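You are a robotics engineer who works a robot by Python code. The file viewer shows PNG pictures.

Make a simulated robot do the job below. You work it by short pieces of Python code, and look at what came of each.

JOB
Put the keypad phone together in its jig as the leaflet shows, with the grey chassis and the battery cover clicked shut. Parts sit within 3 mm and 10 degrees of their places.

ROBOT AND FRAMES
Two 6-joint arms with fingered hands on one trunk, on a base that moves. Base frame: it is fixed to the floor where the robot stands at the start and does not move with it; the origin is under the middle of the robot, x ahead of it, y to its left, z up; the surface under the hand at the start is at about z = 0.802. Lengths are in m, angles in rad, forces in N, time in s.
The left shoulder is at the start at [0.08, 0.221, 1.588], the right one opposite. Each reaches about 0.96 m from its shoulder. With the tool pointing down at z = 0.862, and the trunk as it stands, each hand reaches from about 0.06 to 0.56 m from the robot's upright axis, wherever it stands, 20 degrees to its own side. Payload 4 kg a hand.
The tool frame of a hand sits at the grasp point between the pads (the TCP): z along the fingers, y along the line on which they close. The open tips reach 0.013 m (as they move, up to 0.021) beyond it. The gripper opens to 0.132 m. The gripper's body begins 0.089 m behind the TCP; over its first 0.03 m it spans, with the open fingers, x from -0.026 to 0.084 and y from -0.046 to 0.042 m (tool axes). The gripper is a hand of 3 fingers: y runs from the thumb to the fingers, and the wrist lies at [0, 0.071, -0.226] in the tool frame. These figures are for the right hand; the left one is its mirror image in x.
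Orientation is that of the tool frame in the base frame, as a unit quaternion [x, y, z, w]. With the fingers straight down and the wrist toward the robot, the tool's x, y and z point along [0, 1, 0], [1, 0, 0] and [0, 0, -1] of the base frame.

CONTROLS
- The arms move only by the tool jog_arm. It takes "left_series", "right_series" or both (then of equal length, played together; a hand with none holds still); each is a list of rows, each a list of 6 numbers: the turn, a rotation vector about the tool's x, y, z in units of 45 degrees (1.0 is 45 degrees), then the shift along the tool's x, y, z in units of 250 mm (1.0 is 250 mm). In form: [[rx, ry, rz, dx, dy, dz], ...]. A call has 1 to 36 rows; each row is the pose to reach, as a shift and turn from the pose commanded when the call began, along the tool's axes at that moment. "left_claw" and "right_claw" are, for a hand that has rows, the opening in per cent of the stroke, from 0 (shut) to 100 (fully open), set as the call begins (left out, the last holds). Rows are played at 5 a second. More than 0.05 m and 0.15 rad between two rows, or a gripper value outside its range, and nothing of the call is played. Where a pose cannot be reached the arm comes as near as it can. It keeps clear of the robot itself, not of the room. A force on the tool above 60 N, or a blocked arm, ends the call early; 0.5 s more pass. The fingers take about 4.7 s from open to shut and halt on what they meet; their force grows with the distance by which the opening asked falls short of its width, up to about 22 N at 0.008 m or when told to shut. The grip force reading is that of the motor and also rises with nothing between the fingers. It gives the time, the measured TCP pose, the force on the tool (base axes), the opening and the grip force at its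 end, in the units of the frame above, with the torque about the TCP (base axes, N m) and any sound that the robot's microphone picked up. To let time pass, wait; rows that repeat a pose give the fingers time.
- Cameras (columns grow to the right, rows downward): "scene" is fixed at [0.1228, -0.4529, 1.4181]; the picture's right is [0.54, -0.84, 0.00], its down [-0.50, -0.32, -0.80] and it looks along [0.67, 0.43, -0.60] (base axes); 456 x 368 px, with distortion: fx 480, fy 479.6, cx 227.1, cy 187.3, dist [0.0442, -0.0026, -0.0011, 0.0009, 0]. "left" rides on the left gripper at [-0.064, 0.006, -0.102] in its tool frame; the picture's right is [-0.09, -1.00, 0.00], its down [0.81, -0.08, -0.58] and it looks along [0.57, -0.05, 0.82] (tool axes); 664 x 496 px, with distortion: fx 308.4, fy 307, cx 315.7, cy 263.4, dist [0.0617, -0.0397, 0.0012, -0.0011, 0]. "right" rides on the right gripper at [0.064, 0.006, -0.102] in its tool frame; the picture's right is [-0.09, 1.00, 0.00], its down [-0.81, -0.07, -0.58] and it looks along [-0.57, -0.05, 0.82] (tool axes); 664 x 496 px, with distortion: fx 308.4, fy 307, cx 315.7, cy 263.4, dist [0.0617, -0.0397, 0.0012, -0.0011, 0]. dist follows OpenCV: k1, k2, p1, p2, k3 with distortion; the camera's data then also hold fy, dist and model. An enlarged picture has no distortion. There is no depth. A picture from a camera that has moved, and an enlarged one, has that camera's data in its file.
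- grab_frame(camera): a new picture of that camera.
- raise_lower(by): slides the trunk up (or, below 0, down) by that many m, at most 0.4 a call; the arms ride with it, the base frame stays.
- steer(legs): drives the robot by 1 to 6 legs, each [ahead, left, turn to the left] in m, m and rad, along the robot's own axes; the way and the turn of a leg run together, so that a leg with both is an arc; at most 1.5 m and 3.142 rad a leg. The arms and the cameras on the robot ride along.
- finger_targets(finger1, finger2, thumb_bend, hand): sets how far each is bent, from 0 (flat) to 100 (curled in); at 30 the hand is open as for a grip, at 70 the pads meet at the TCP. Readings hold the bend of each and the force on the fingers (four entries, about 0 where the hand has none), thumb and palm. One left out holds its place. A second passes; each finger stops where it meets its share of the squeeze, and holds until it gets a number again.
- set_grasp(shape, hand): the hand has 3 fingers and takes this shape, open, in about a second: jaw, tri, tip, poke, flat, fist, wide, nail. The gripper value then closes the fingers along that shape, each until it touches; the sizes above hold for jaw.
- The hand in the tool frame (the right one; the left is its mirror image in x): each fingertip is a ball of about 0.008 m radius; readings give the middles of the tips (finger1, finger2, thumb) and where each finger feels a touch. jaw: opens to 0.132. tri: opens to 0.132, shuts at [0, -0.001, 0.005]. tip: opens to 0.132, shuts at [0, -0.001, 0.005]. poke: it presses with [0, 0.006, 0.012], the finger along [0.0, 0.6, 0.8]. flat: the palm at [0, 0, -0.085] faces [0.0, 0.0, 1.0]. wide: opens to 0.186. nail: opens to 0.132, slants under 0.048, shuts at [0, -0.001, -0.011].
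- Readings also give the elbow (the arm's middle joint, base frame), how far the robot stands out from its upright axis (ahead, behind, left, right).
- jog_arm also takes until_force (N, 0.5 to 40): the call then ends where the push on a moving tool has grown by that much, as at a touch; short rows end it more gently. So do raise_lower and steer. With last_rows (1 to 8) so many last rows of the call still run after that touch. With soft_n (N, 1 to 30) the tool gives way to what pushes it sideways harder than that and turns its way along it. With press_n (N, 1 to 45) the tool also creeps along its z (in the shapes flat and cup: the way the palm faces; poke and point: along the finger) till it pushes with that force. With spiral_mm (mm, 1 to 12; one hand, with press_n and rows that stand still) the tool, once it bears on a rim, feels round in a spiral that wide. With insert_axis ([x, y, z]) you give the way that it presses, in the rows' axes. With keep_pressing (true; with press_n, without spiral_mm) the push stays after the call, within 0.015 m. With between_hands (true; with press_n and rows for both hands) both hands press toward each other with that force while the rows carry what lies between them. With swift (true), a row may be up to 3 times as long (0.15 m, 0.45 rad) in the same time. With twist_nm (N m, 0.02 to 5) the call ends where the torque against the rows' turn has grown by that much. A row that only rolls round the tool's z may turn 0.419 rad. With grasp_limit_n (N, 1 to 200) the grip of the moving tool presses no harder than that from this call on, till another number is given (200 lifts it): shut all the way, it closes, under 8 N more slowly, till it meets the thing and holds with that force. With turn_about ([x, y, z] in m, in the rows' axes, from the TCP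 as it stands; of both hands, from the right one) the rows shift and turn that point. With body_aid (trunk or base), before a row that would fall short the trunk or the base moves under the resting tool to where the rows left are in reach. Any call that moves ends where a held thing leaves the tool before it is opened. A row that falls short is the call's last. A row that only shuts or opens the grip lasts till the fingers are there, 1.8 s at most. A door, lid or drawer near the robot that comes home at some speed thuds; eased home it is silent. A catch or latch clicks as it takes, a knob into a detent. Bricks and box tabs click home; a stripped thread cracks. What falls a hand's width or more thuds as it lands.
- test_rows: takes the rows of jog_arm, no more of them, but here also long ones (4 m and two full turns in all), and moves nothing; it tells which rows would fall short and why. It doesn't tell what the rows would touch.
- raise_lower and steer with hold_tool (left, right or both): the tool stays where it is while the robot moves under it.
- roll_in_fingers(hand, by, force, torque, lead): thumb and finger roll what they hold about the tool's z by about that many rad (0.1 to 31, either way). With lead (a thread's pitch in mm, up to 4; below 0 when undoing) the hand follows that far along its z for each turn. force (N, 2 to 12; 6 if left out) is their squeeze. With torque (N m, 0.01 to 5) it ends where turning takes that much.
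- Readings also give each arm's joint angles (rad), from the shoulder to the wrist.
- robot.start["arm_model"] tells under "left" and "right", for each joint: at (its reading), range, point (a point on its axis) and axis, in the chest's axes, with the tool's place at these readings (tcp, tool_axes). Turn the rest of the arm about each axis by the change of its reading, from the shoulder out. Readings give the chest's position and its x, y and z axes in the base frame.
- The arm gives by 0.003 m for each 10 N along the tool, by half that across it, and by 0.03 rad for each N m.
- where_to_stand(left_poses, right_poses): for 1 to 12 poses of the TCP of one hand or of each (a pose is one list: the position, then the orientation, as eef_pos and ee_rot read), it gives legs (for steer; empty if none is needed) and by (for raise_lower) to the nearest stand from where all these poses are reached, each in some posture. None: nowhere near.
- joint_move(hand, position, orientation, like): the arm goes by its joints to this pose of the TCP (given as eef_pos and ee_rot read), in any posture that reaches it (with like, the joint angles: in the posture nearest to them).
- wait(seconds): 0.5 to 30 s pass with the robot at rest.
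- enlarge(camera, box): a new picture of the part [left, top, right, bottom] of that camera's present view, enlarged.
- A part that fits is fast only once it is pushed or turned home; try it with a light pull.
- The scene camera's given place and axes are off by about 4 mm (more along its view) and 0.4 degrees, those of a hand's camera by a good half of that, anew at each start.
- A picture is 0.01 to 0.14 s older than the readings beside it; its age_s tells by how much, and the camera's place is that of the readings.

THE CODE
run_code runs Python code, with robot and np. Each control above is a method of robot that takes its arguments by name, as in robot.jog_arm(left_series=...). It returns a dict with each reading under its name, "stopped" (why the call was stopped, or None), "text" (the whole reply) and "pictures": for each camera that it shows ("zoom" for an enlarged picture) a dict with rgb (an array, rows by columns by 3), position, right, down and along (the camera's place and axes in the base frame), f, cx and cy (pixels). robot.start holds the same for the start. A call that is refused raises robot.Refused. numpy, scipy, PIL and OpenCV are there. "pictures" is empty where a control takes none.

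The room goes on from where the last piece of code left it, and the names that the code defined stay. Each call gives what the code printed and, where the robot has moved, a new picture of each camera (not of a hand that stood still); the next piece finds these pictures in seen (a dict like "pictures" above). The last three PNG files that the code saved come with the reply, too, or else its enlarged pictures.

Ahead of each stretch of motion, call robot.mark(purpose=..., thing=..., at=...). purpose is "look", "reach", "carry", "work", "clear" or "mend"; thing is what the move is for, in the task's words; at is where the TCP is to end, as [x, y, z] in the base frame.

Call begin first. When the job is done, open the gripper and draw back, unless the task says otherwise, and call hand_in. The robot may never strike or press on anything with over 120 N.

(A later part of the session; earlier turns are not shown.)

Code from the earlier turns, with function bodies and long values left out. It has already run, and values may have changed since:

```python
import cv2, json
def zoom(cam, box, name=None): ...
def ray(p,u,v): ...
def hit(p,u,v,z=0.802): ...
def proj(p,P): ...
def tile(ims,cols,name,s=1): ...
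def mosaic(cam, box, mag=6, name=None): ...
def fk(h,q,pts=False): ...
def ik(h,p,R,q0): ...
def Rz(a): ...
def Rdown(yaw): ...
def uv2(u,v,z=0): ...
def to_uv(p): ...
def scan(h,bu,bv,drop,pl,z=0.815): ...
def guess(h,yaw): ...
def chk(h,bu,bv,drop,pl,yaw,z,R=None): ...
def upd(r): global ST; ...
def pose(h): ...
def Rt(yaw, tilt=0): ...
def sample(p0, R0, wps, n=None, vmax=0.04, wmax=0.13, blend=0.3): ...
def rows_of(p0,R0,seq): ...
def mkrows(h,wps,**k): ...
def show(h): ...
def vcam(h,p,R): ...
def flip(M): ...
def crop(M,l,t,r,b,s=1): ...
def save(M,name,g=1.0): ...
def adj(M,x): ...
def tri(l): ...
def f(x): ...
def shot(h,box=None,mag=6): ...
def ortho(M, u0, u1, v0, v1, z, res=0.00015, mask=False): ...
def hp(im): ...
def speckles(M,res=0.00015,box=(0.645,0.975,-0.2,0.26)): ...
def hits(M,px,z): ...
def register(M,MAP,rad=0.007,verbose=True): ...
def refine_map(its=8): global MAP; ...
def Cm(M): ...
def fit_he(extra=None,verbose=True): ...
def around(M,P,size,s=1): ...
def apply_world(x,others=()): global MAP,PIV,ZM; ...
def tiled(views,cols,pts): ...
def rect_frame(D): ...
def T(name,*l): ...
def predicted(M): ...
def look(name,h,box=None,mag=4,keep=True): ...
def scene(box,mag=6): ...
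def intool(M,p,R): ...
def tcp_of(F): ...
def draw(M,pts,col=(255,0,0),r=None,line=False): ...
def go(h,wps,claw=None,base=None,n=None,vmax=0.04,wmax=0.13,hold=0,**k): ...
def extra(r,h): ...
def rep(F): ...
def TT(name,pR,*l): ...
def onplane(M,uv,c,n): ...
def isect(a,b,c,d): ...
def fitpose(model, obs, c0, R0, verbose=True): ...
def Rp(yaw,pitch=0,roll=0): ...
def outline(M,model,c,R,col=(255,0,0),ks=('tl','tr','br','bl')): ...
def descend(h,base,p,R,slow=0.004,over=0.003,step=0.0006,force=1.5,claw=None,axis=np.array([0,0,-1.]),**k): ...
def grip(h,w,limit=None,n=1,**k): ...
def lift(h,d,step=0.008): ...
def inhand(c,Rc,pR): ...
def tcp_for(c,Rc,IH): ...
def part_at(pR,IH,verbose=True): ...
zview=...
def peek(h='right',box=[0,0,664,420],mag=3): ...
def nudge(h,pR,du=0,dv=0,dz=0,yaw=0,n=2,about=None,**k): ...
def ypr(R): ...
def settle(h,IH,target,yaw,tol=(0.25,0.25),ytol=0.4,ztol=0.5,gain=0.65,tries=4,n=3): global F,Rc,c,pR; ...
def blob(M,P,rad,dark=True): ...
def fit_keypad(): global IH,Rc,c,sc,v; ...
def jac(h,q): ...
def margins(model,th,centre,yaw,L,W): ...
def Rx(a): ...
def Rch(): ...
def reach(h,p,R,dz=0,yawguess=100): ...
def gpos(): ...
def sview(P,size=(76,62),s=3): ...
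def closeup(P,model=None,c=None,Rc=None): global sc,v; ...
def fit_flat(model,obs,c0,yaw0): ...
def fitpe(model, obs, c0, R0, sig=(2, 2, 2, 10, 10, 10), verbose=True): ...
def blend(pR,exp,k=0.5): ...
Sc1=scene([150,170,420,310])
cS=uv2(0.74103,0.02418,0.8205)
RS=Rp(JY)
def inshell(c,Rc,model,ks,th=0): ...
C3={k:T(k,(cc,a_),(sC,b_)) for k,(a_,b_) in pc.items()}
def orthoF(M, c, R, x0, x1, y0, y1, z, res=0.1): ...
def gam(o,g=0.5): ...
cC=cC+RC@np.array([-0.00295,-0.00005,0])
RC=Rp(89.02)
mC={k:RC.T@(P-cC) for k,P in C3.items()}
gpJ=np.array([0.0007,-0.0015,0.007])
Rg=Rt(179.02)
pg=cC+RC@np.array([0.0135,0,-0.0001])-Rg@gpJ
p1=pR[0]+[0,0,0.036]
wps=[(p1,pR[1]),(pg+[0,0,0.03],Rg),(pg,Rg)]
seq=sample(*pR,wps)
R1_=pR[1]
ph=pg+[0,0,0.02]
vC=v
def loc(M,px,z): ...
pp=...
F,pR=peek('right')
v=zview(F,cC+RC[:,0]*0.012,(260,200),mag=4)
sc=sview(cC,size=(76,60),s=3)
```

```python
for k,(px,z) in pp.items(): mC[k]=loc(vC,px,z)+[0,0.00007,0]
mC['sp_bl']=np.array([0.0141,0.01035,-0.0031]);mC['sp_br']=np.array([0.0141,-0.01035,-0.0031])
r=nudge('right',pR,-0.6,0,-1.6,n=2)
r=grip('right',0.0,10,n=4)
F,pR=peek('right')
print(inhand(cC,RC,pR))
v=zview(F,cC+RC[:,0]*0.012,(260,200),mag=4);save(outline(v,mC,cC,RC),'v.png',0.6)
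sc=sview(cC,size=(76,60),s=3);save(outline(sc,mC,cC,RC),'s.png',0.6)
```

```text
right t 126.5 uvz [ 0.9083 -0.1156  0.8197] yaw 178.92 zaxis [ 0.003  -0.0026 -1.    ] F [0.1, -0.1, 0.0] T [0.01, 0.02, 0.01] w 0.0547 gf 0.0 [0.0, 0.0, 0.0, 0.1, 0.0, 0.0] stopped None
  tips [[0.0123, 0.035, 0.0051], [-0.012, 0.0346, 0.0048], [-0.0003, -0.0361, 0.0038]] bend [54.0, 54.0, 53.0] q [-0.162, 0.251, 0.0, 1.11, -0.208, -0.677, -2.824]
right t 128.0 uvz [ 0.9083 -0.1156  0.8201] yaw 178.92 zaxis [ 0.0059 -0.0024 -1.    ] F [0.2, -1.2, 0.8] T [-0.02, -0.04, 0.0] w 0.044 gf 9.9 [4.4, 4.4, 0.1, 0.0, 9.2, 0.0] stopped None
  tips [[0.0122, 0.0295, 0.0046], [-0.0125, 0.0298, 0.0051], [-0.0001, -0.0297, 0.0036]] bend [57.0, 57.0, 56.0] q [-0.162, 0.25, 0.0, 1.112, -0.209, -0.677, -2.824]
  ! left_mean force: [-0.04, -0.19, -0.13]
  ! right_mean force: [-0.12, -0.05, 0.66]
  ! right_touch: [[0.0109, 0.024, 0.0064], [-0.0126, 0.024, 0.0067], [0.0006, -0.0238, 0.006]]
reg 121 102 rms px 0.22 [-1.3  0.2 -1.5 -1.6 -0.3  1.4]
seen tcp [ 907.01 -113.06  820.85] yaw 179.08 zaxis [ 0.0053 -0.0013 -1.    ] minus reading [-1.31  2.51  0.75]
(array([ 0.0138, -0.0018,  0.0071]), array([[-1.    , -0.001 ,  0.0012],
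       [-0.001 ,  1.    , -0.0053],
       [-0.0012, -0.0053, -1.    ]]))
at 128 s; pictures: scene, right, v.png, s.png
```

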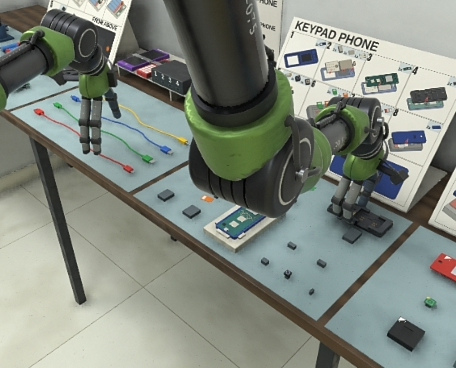

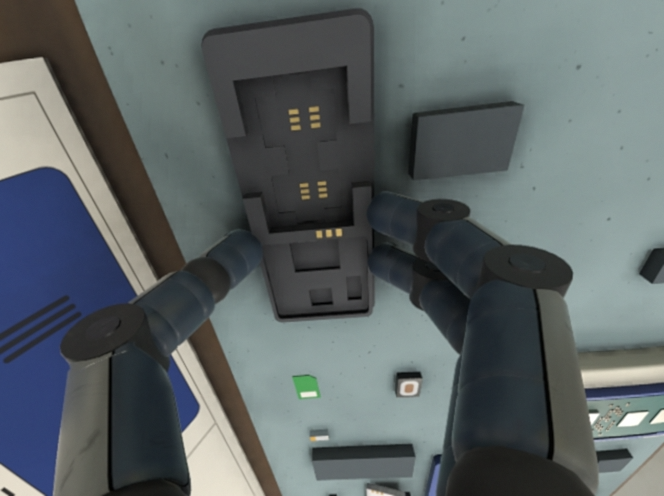

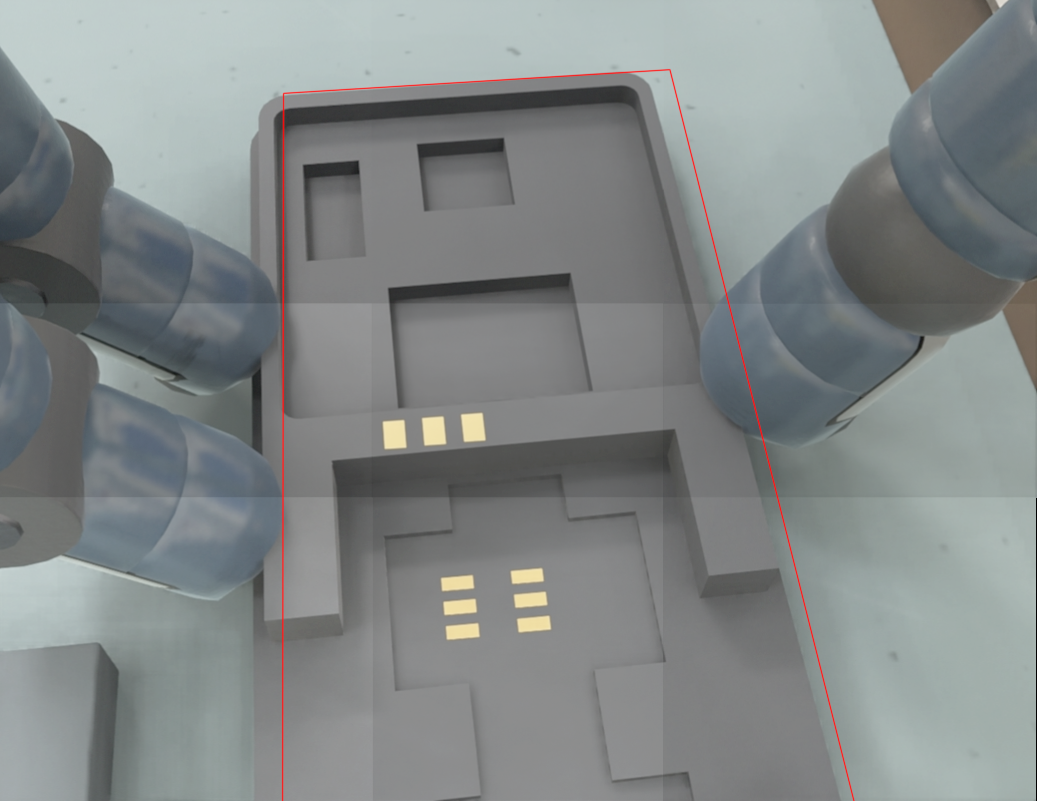

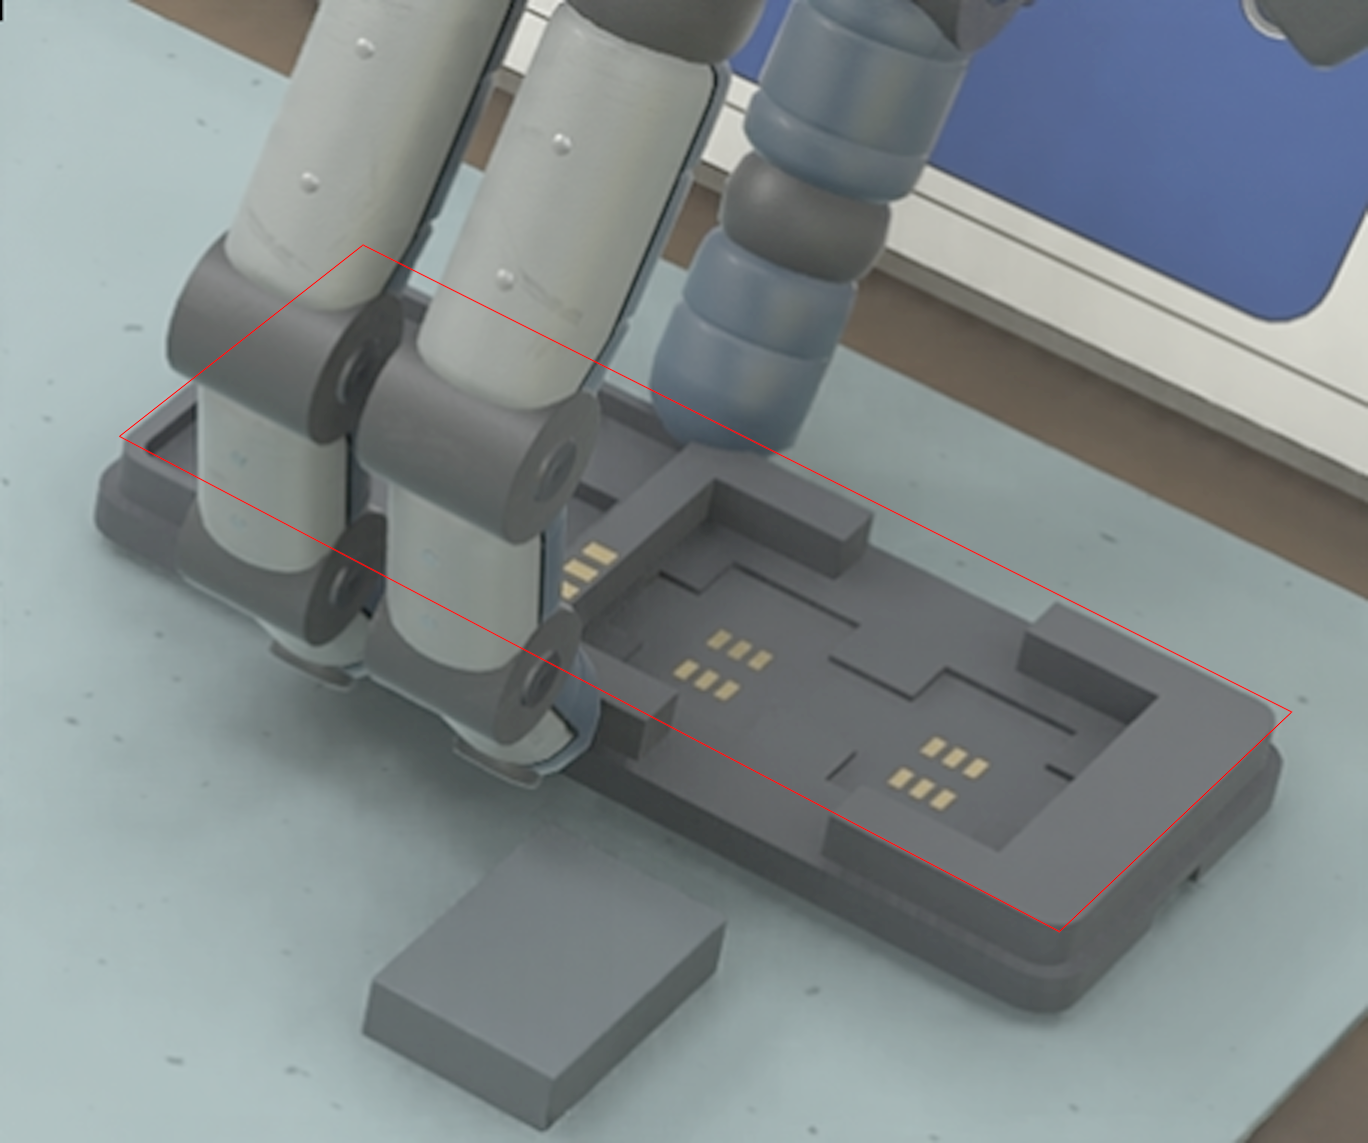

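```python
def golds(M,amin=60):
    im=cv2.GaussianBlur(M['rgb'].astype(np.float32),(0,0),1.0)
    m=((im[...,0]-im[...,2])>0.22*im[...,0])&(im[...,0]>90)&(im[...,1]>0.7*im[...,0])&(im[...,1]<1.0*im[...,0])
    n,lab,st,cen=cv2.connectedComponentsWithStats(m.astype(np.uint8))
    return cen[1:][st[1:,4]>amin],st[1:,4][st[1:,4]>amin]
g,ar=golds(vC)
for i,(x,y) in enumerate([(x+d,y) for x in(-7,-32.9) for y in(-1.1,5.9) for d in(-2.5,0,2.5)]):
    q=proj(vC,cC+RC@np.array([x,y,-6.7])/1000)[0];j=np.argmin(np.linalg.norm(g-q,axis=1));mC['q%d'%i]=loc(vC,g[j],-6.7)+[0,0.00007,0];print((mC['q%d'%i]*1000).round(2),end=' ')
GK=['g1','g2','g3']+['q%d'%i for i in range(12)]
def gobs(M,c,R):
    g,ar=golds(M);Q=proj(M,[c+R@mC[k] for k in GK]);s=M['f']/((c-M['position'])@M['along'])/1000
    if len(g)==0:return []
    best=None
    for d in (g[:,None]-Q[None]).reshape(-1,2):
        if np.linalg.norm(d)>6*s: continue
        D=np.linalg.norm(g[:,None]-(Q+d)[None],axis=2).min(0);sc_=np.minimum(D,1.2*s).sum()
        if best is None or sc_<best[0]:best=(sc_,d)
    if best is None:return []
    D=np.linalg.norm(g[:,None]-(Q+best[1])[None],axis=2);out=[]
    for i,k in enumerate(GK):
        j=D[:,i].argmin()
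        hx,hy=(0.0016,0.0012) if k[0]=='g' else (0.0007,0.0016)
        A=cv2.contourArea(proj(M,[c+R@(mC[k]+[a*hx,b*hy,0]) for a,b in((1,1),(1,-1),(-1,-1),(-1,1))]).astype(np.float32))
        if D[j,i]<1.2*s: out.append((k,M,g[j],ar[j]/A))
    md=np.median([o[3] for o in out])
    return [o[:3] for o in out if o[3]>0.75*md]
o=gobs(v,cC,RC)+gobs(sc,cC,RC);print(len(o))
o+=[('cm_tl',v,(417,144)),('cm_tr',v,(503,138)),('mo_tl',v,(303,164)),('sp_tr',v,(570,273)),('bb_br',sc,(1158,696)),('bb_tr',sc,(715,479))]
c,Rc=fitpose(mC,o,cC,RC);IH=inhand(c,Rc,pR);print(IH[0]*1000)
cT=cS+[0,0,0.0018+0.0118];pt,Rt_=tcp_for(cT,RS,IH);ph=pt+[0,0,0.009]
wps=[(pR[0]+[0,0,0.025],pR[1],0.012),(pR[0]+uv2(-0.03,0.025,0.045),Rt(165)),(ph+uv2(0.01,-0.008,0.014),Rt(95)),(ph,Rt_,0.008)]
seq=sample(*pR,wps);print([(to_uv(p)*1000).round(0).tolist() for p,R in seq])
print(robot.test_rows(right_series=rows_of(*pR,seq))['text'])
```

```text
[-9.41 -0.99 -6.7 ] [-6.91 -0.97 -6.7 ] [-4.42 -0.96 -6.7 ] [-9.4  6.  -6.7] [-6.91  6.   -6.7 ] [-4.43  6.02 -6.7 ] [-35.31  -0.99  -6.7 ] [-32.82  -0.99  -6.7 ] [-30.33  -0.99  -6.7 ] [-35.32   5.99  -6.7 ] [-32.82   5.99  -6.7 ] [-30.33   5.99  -6.7 ] 21
centre [ 906.84 -127.29  814.11] ypr [90.22 -0.02  0.75] rms 0.6 max 2.5
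[14.2183 -0.0256  6.7556]
[[907.0, -113.0, 825.0], [907.0, -113.0, 833.0], [903.0, -110.0, 844.0], [893.0, -101.0, 855.0], [879.0, -89.0, 863.0], [866.0, -78.0, 866.0], [854.0, -67.0, 865.0], [842.0, -56.0, 865.0], [831.0, -45.0, 865.0], [819.0, -34.0, 865.0], [807.0, -23.0, 865.0], [796.0, -12.0, 864.0], [784.0, -1.0, 864.0], [773.0, 9.0, 864.0], [764.0, 16.0, 861.0], [759.0, 21.0, 856.0], [757.0, 23.0, 852.0], [755.0, 24.0, 850.0]]
every row is in reach
right fingertips at the last pose, as now bent (base frame): [[0.743, -0.079, 0.843], [0.766, -0.084, 0.843], [0.742, -0.141, 0.845]]
at 128 s; pictures: scene
```

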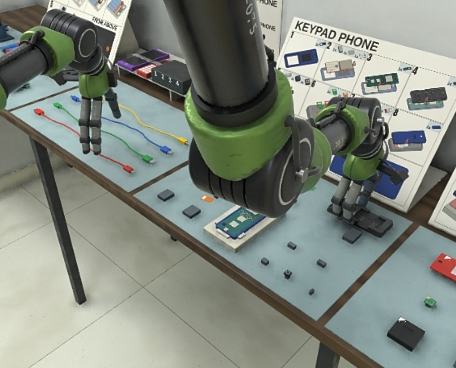

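```python
robot.mark(purpose='carry',thing='grey chassis',at=[float(x) for x in pt])
r=go('right',wps,base=pR,hold=2)
F,pR=peek('right')
c,Rc=part_at(pR,IH)
v=zview(F,c-uv2(0.004,0,0),(240,370),mag=4)
sc=sview(c,size=(76,60),s=3)
o=gobs(v,c,Rc)+gobs(sc,c,Rc);print(len(o))
c,Rc=fitpe(mC,o,c,Rc,sig=(1,1,1,1,1,1))
save(outline(v,mC,c,Rc),'v.png',0.6);save(outline(sc,mC,c,Rc),'s.png',0.6)
inshell(c,Rc,mC,['ztl','ztr','zbl','zbr'])
```

```text
right t 132.1 uvz [0.7556 0.0222 0.8474] yaw 88.38 zaxis [-0.0066 -0.0185 -0.9998] F [0.1, -0.7, -0.4] T [0.02, -0.03, 0.05] w 0.037 gf 9.8 [4.3, 3.8, 0.1, 0.1, 12.2, 0.0] stopped None
  tips [[0.0123, 0.0262, 0.0051], [-0.0116, 0.0264, 0.005], [-0.0006, -0.026, 0.0031]] bend [59.0, 59.0, 59.0] q [-0.649, 0.281, 0.0, 1.147, -0.557, -1.892, -0.929]
  ! left_mean force: [0.33, -0.14, -0.19]
  ! right_mean force: [0.49, -0.11, -0.23]
  ! right_touch: [[0.0106, 0.0203, 0.0068], [-0.0114, 0.0201, 0.0068], [0.0011, -0.0277, 0.0128]]
reg 236 180 rms px 0.18 [ 0.3 -1.1 -0.  -1.5 -0.1  0.8]
seen tcp [755.47  22.79 848.83] yaw 88.57 zaxis [-0.0076 -0.0207 -0.9998] minus reading [-0.15  0.63  1.43]
part [741.2   22.98 842.18] ypr [-0.3   0.33 -0.13]
30
fit [740.69  19.21 839.59] ypr [-1.27  0.02  5.95] rms 0.4 max 1.2
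  ztl [59.93 21.38 10.03]
  ztr [ 59.3  -30.34   4.63]
  zbl [-59.86  22.84  10.07]
  zbr [-60.5  -28.88   4.68]
at 132 s; pictures: scene, right, v.png, s.png
```

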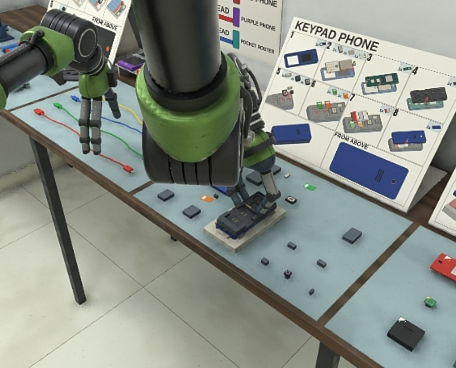

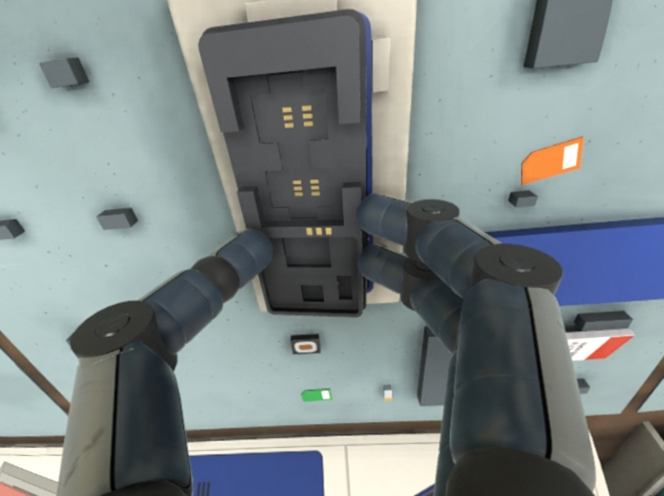

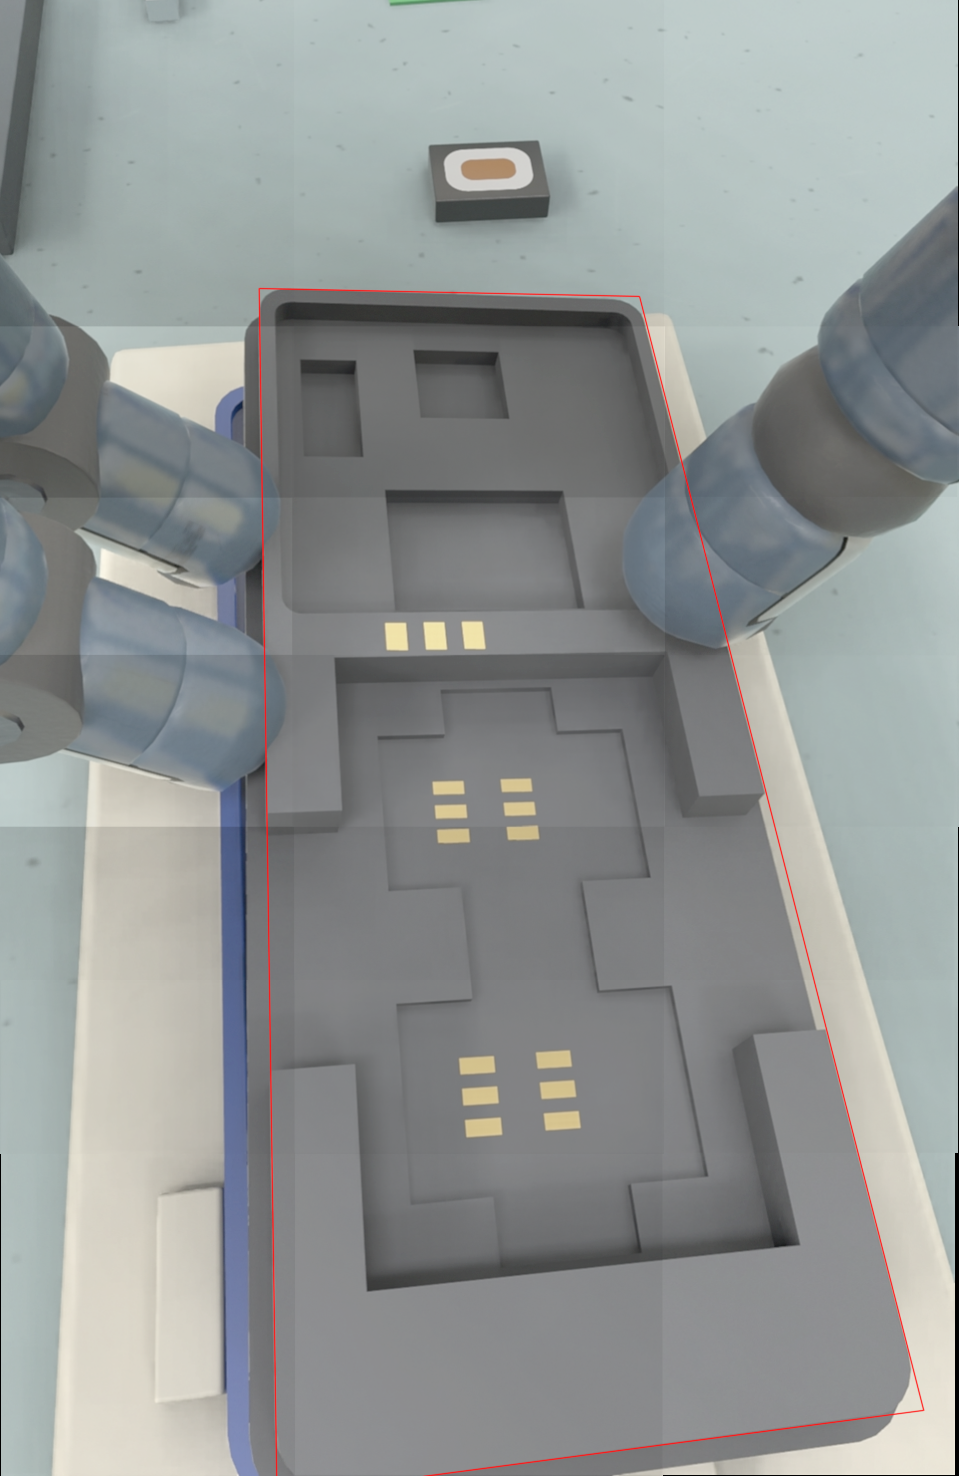

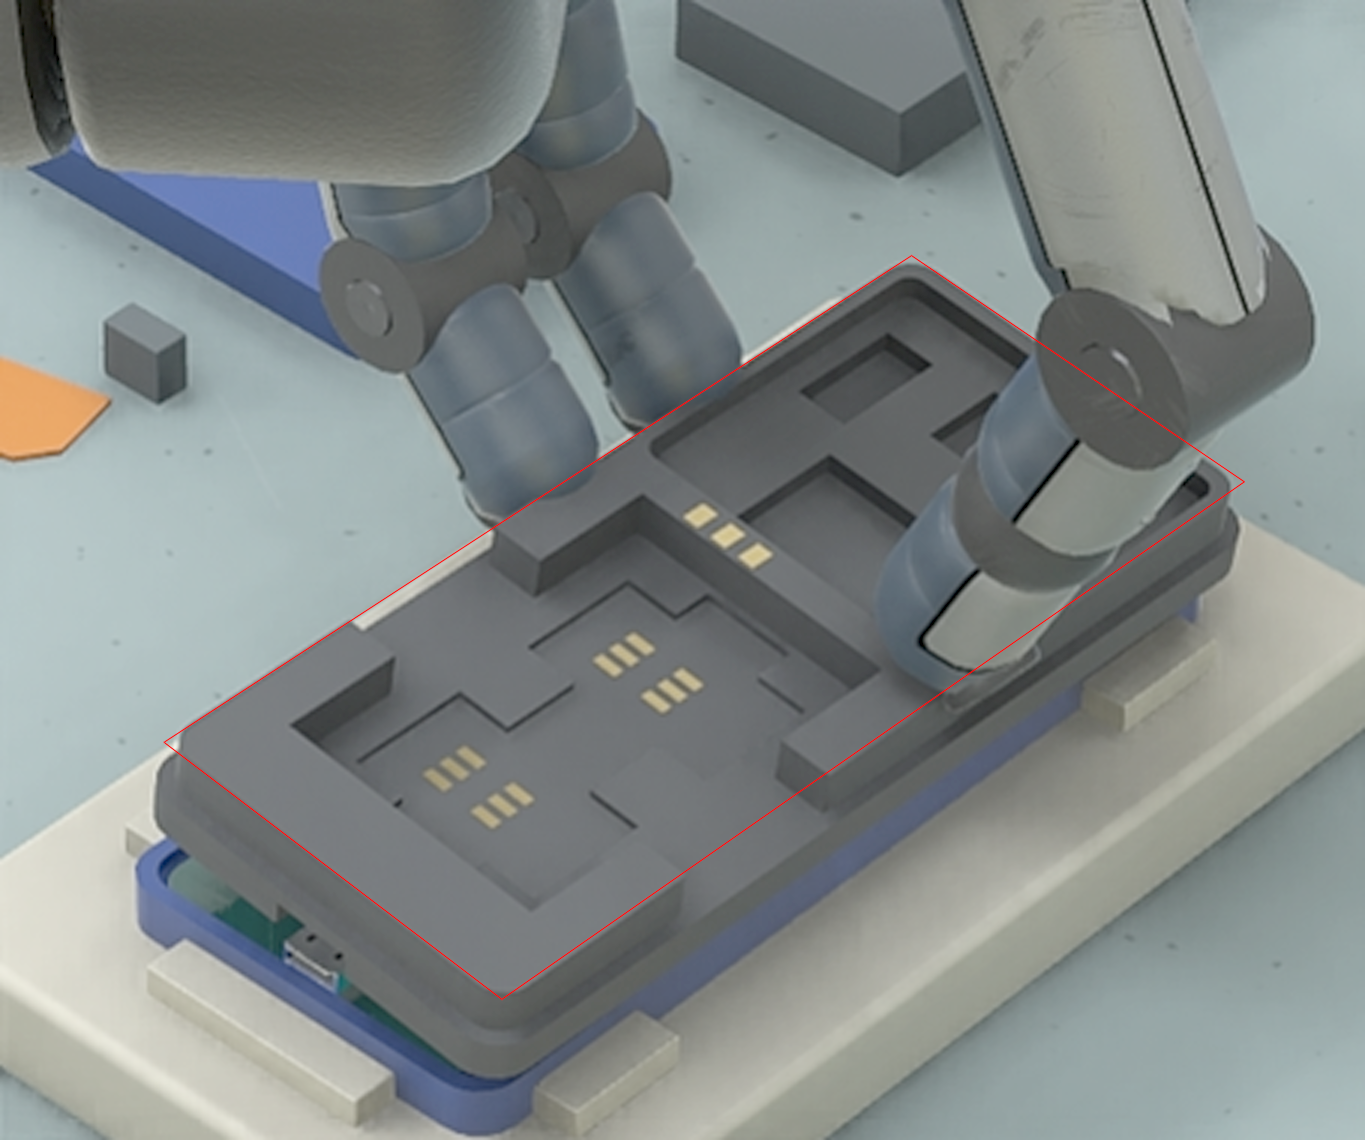

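```python
o+=[('cm_tl',v,(413,350)),('cm_tr',v,(499,352)),('mo_tl',v,(300,360)),('sp_tr',v,(563,491)),('bb_bl',v,(367,1290)),('bb_br',v,(800,1245)),('gR1o',v,(763,793)),('gL2i',v,(355,1064)),('bb_bl',sc,(290,725)),('bb_tl',sc,(644,494)),('bb_tr',sc,(879,668)),('bb_br',sc,(532,911)),('mo_tl',sc,(889,334))]
c,Rc=fitpose(mC,o,c,Rc);IH=inhand(c,Rc,pR);print(IH[0]*1000)
pt,Rt_=tcp_for(cT,RS,IH)
wps=[(pt+[0,0,0.0025],Rt_)]
t=robot.test_rows(right_series=rows_of(*pR,sample(*pR,wps,n=4)))['text'];print(t)
if t.startswith('every'):
    r=go('right',wps,base=pR,n=5,hold=1)
def seeC(c,Rc):
    global F,pR,v,sc,o
    F,pR=peek('right')
    if c is None: c,Rc=part_at(pR,IH)
    v=zview(F,c-uv2(0.004,0,0),(240,370),mag=4);sc=sview(c,size=(76,60),s=3)
    o=gobs(v,c,Rc)+gobs(sc,c,Rc);print(len(o))
    c,Rc=fitpe(mC,o,c,Rc,sig=(1,1,1,3,3,3))
    save(outline(v,mC,c,Rc),'v.png',0.6);save(outline(sc,mC,c,Rc),'s.png',0.6)
    inshell(c,Rc,mC,['ztl','ztr','zbl','zbr']);return c,Rc
c,Rc=seeC(None,None)
```

```text
centre [740.71  19.11 839.49] ypr [-1.28  0.14  6.79] rms 0.8 max 3.6
[14.5992 -3.8468  9.5281]
every row is in reach
right fingertips at the last pose, as now bent (base frame): [[0.743, -0.078, 0.837], [0.766, -0.083, 0.837], [0.745, -0.131, 0.846]]
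right t 133.8 uvz [0.7572 0.0293 0.8449] yaw 88.81 zaxis [-0.0029 -0.1403 -0.9901] F [0.3, -0.6, -0.3] T [-0.01, 0.03, -0.02] w 0.037 gf 9.8 [4.3, 3.8, 0.1, 0.0, 12.2, 0.0] stopped None
  tips [[0.0123, 0.0262, 0.0051], [-0.0116, 0.0264, 0.005], [-0.0006, -0.026, 0.0031]] bend [59.0, 59.0, 59.0] q [-0.7, 0.363, 0.0, 0.988, -0.623, -1.92, -0.871]
  ! right_touch: [[0.0108, 0.0197, 0.0072], [-0.0126, 0.0203, 0.0067], [0.0006, -0.0278, 0.0124]]
reg 233 178 rms px 0.18 [-0.2 -0.5 -0.2  0.5  0.5 -0.6]
seen tcp [756.26  28.48 845.73] yaw 88.95 zaxis [-0.0025 -0.1398 -0.9902] minus reading [-0.91 -0.86  0.83]
part [741.57  23.61 836.83] ypr [-0.85 -0.25 -0.05]
30
fit [741.55  23.67 836.88] ypr [-0.8  -0.33 -0.38] rms 0.5 max 1.6
  ztl [60.6  25.17  4.75]
  ztr [ 60.39 -26.82   5.1 ]
  zbl [-59.2   25.66   4.06]
  zbr [-59.41 -26.34   4.41]
at 134 s; pictures: scene, right, v.png, s.png
```

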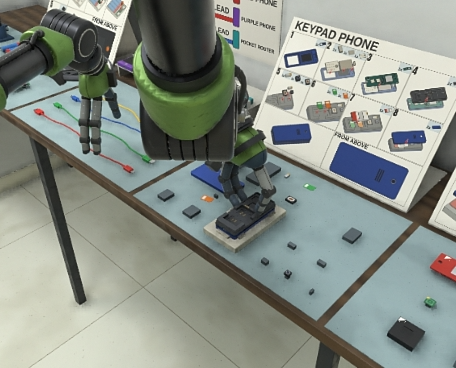

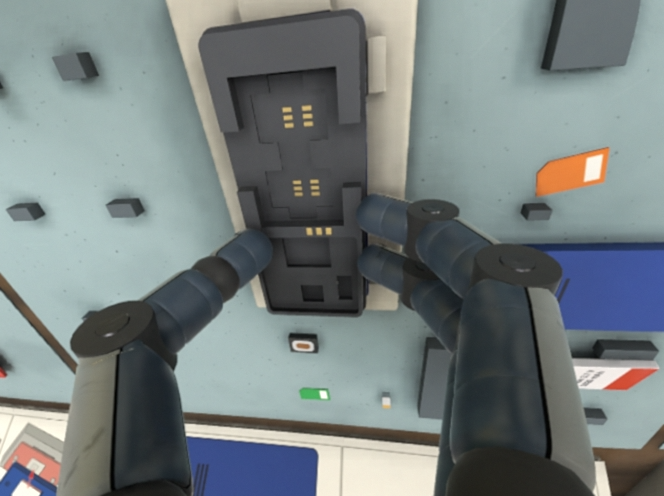

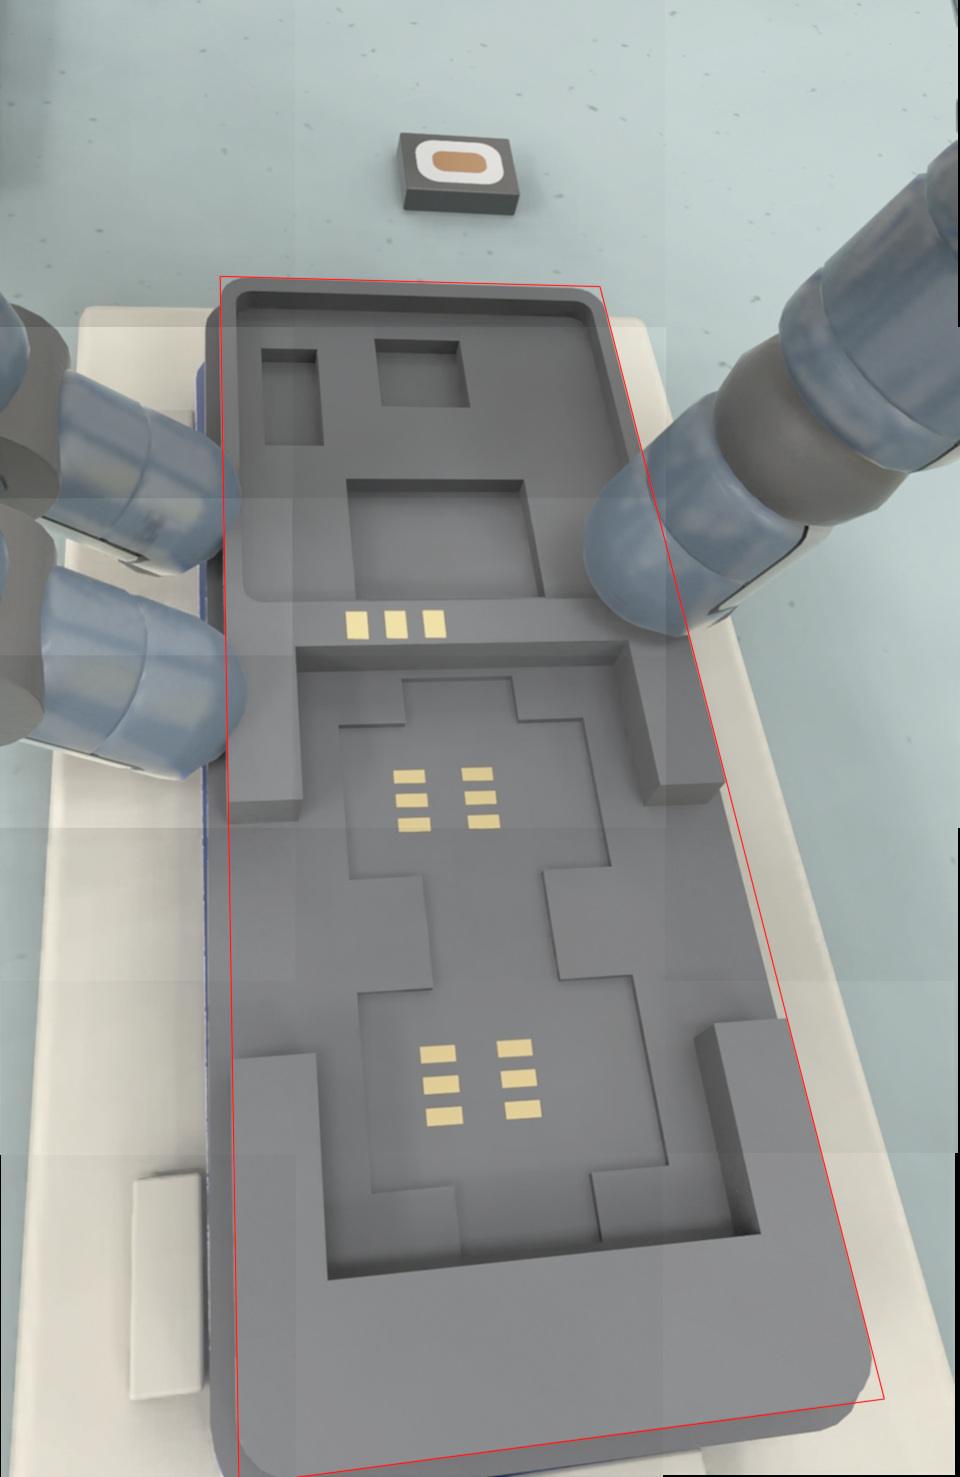

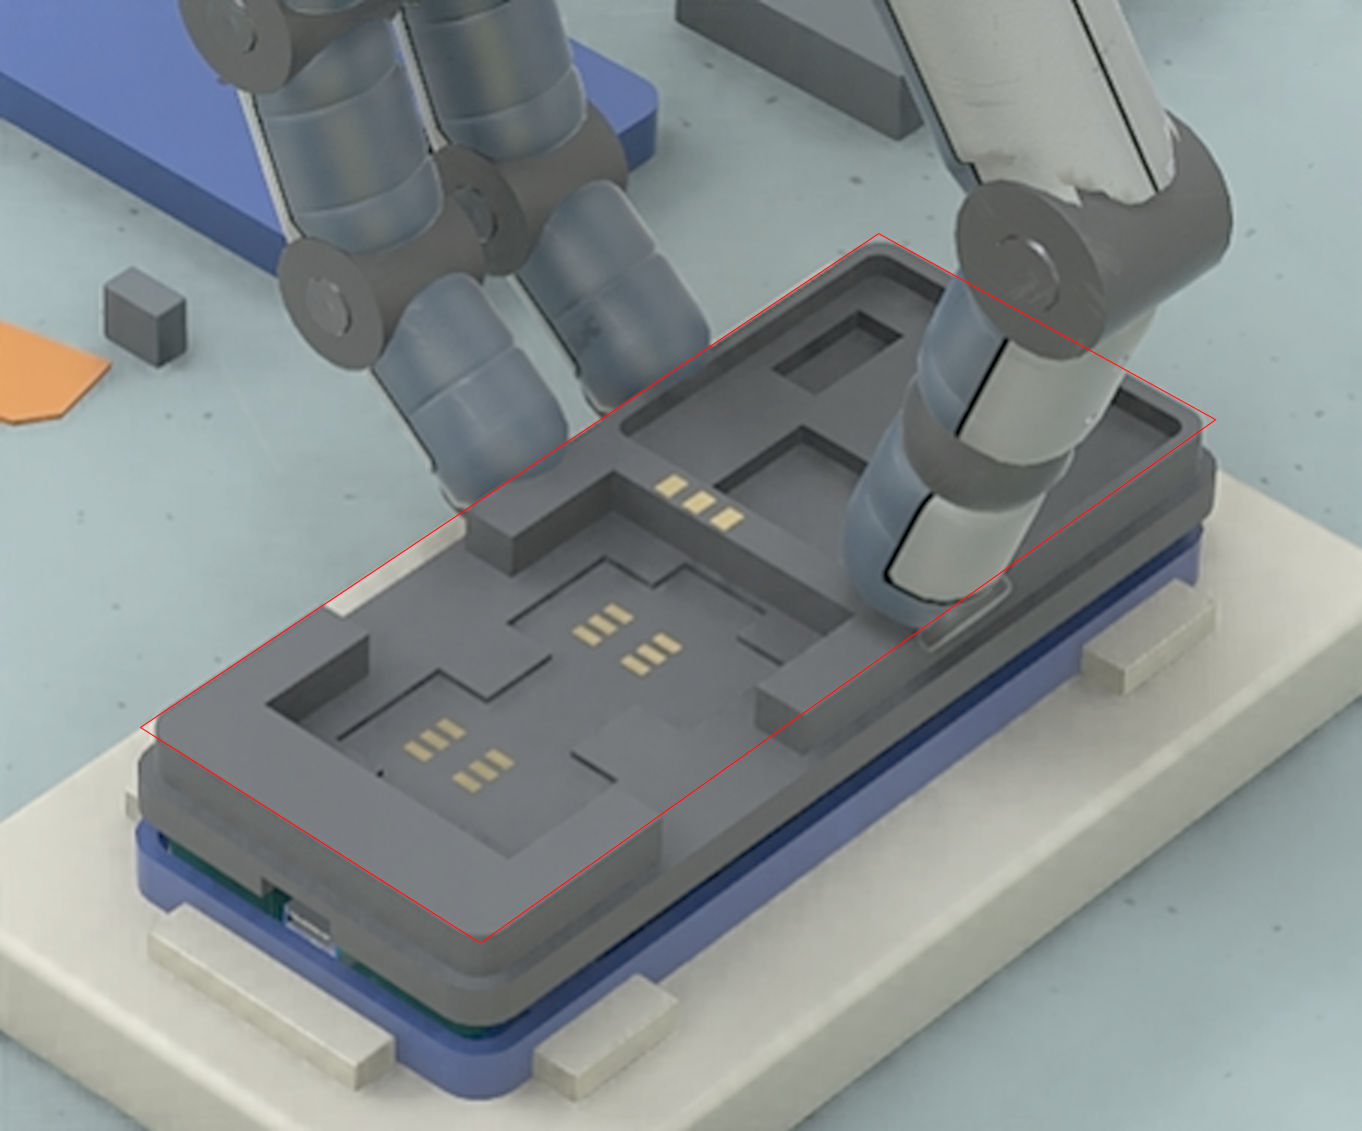

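```python
A1=orthoF(Sc1,cS,RS,-68,-30,-34,32,1.8,0.08);A2=orthoF(sc,cS,RS,-68,-30,-34,32,1.8,0.08)
def grid(im,x1,y1,res,xs,ys):
    im=gam(im,0.6).copy()
    for x in xs: cv2.line(im,(0,int(round((x1-x)/res))),(im.shape[1],int(round((x1-x)/res))),(255,0,0),1)
    for y in ys: cv2.line(im,(int(round((y1-y)/res)),0),(int(round((y1-y)/res)),im.shape[0]),(255,0,0),1)
    return im
A3=orthoF(sc,c,Rc,-68,-30,-34,32,-11.8,0.08);A4=orthoF(sc,cS,RS,30,68,-34,32,1.8,0.08)
tile([grid(A,-30,32,0.08,[-60],[-26,26]) for A in(A1,A2,A3)]+[grid(A4,68,32,0.08,[60],[-26,26])],2,'o.png')
```

```text
at 134 s; pictures: o.png
```

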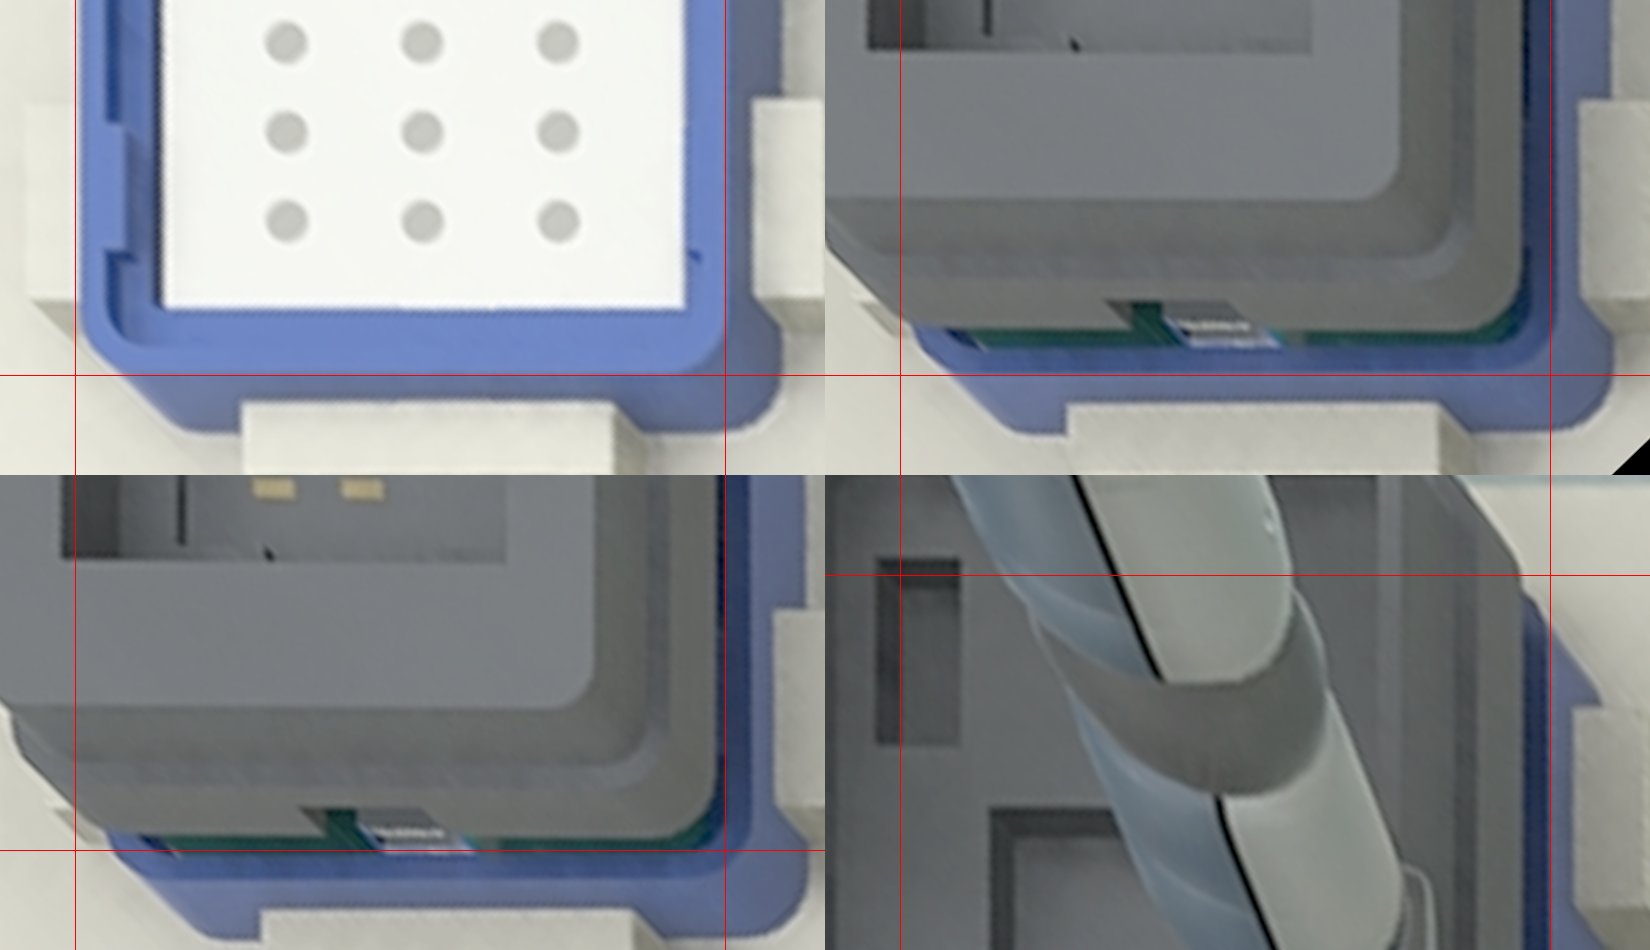

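```python
cS=uv2(0.74103,0.02395,0.8205);JY=-0.42;RS=Rp(JY)
IH=inhand(c,Rc,pR)
pt,Rt_=tcp_for(cS+[0,0,0.0018+0.0109],Rp(JY,0,-0.15),IH)
r=descend('right',pR,pt,Rt_,slow=0.0028,over=0.002,step=0.0007,force=3.0)
c,Rc=seeC(None,None)
```

```text
right t 136.2 uvz [0.7554 0.03   0.8409] yaw 89.41 zaxis [-0.0067 -0.1348 -0.9909] F [-0.9, -0.4, -1.2] T [-0.01, -0.02, 0.0] w 0.037 gf 9.9 [4.1, 3.8, 0.0, 0.1, 12.4, 0.0] stopped stopped in row 9 (right hand): the force on the tool changed by as much as was asked; the commanded pose now lies on the row's line, as far along as the tool got
  tips [[0.0115, 0.0244, 0.0045], [-0.0116, 0.0264, 0.005], [0.0, -0.026, 0.0046]] bend [60.0, 59.0, 59.0] q [-0.7, 0.367, 0.0, 0.972, -0.618, -1.906, -0.876]
  ! right_touch: [[0.0109, 0.0194, 0.0054], [-0.0123, 0.0192, 0.007], [0.0012, -0.0283, 0.0127]]
  ! heard: snap
  ! stopped in row 9 (right hand): the force on the tool changed by as much as was asked; the commanded pose now lies on the row's line, as far along as the tool got
reg 223 176 rms px 0.18 [ 0.1 -1.3 -1.1  0.4  0.4  1. ]
seen tcp [756.16  29.63 842.07] yaw 89.53 zaxis [-0.0084 -0.1344 -0.9909] minus reading [ 0.75 -0.41  1.17]
part [741.43  24.74 833.29] ypr [-0.29  0.09 -0.08]
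30
fit [741.4   24.47 833.3 ] ypr [-0.22  0.13 -0.03] rms 0.4 max 1.6
  ztl [60.15 26.73  0.86]
  ztr [ 60.33 -25.27   0.88]
  zbl [-59.65  26.31   1.12]
  zbr [-59.47 -25.69   1.14]
at 136 s; pictures: scene, right, v.png, s.png
```

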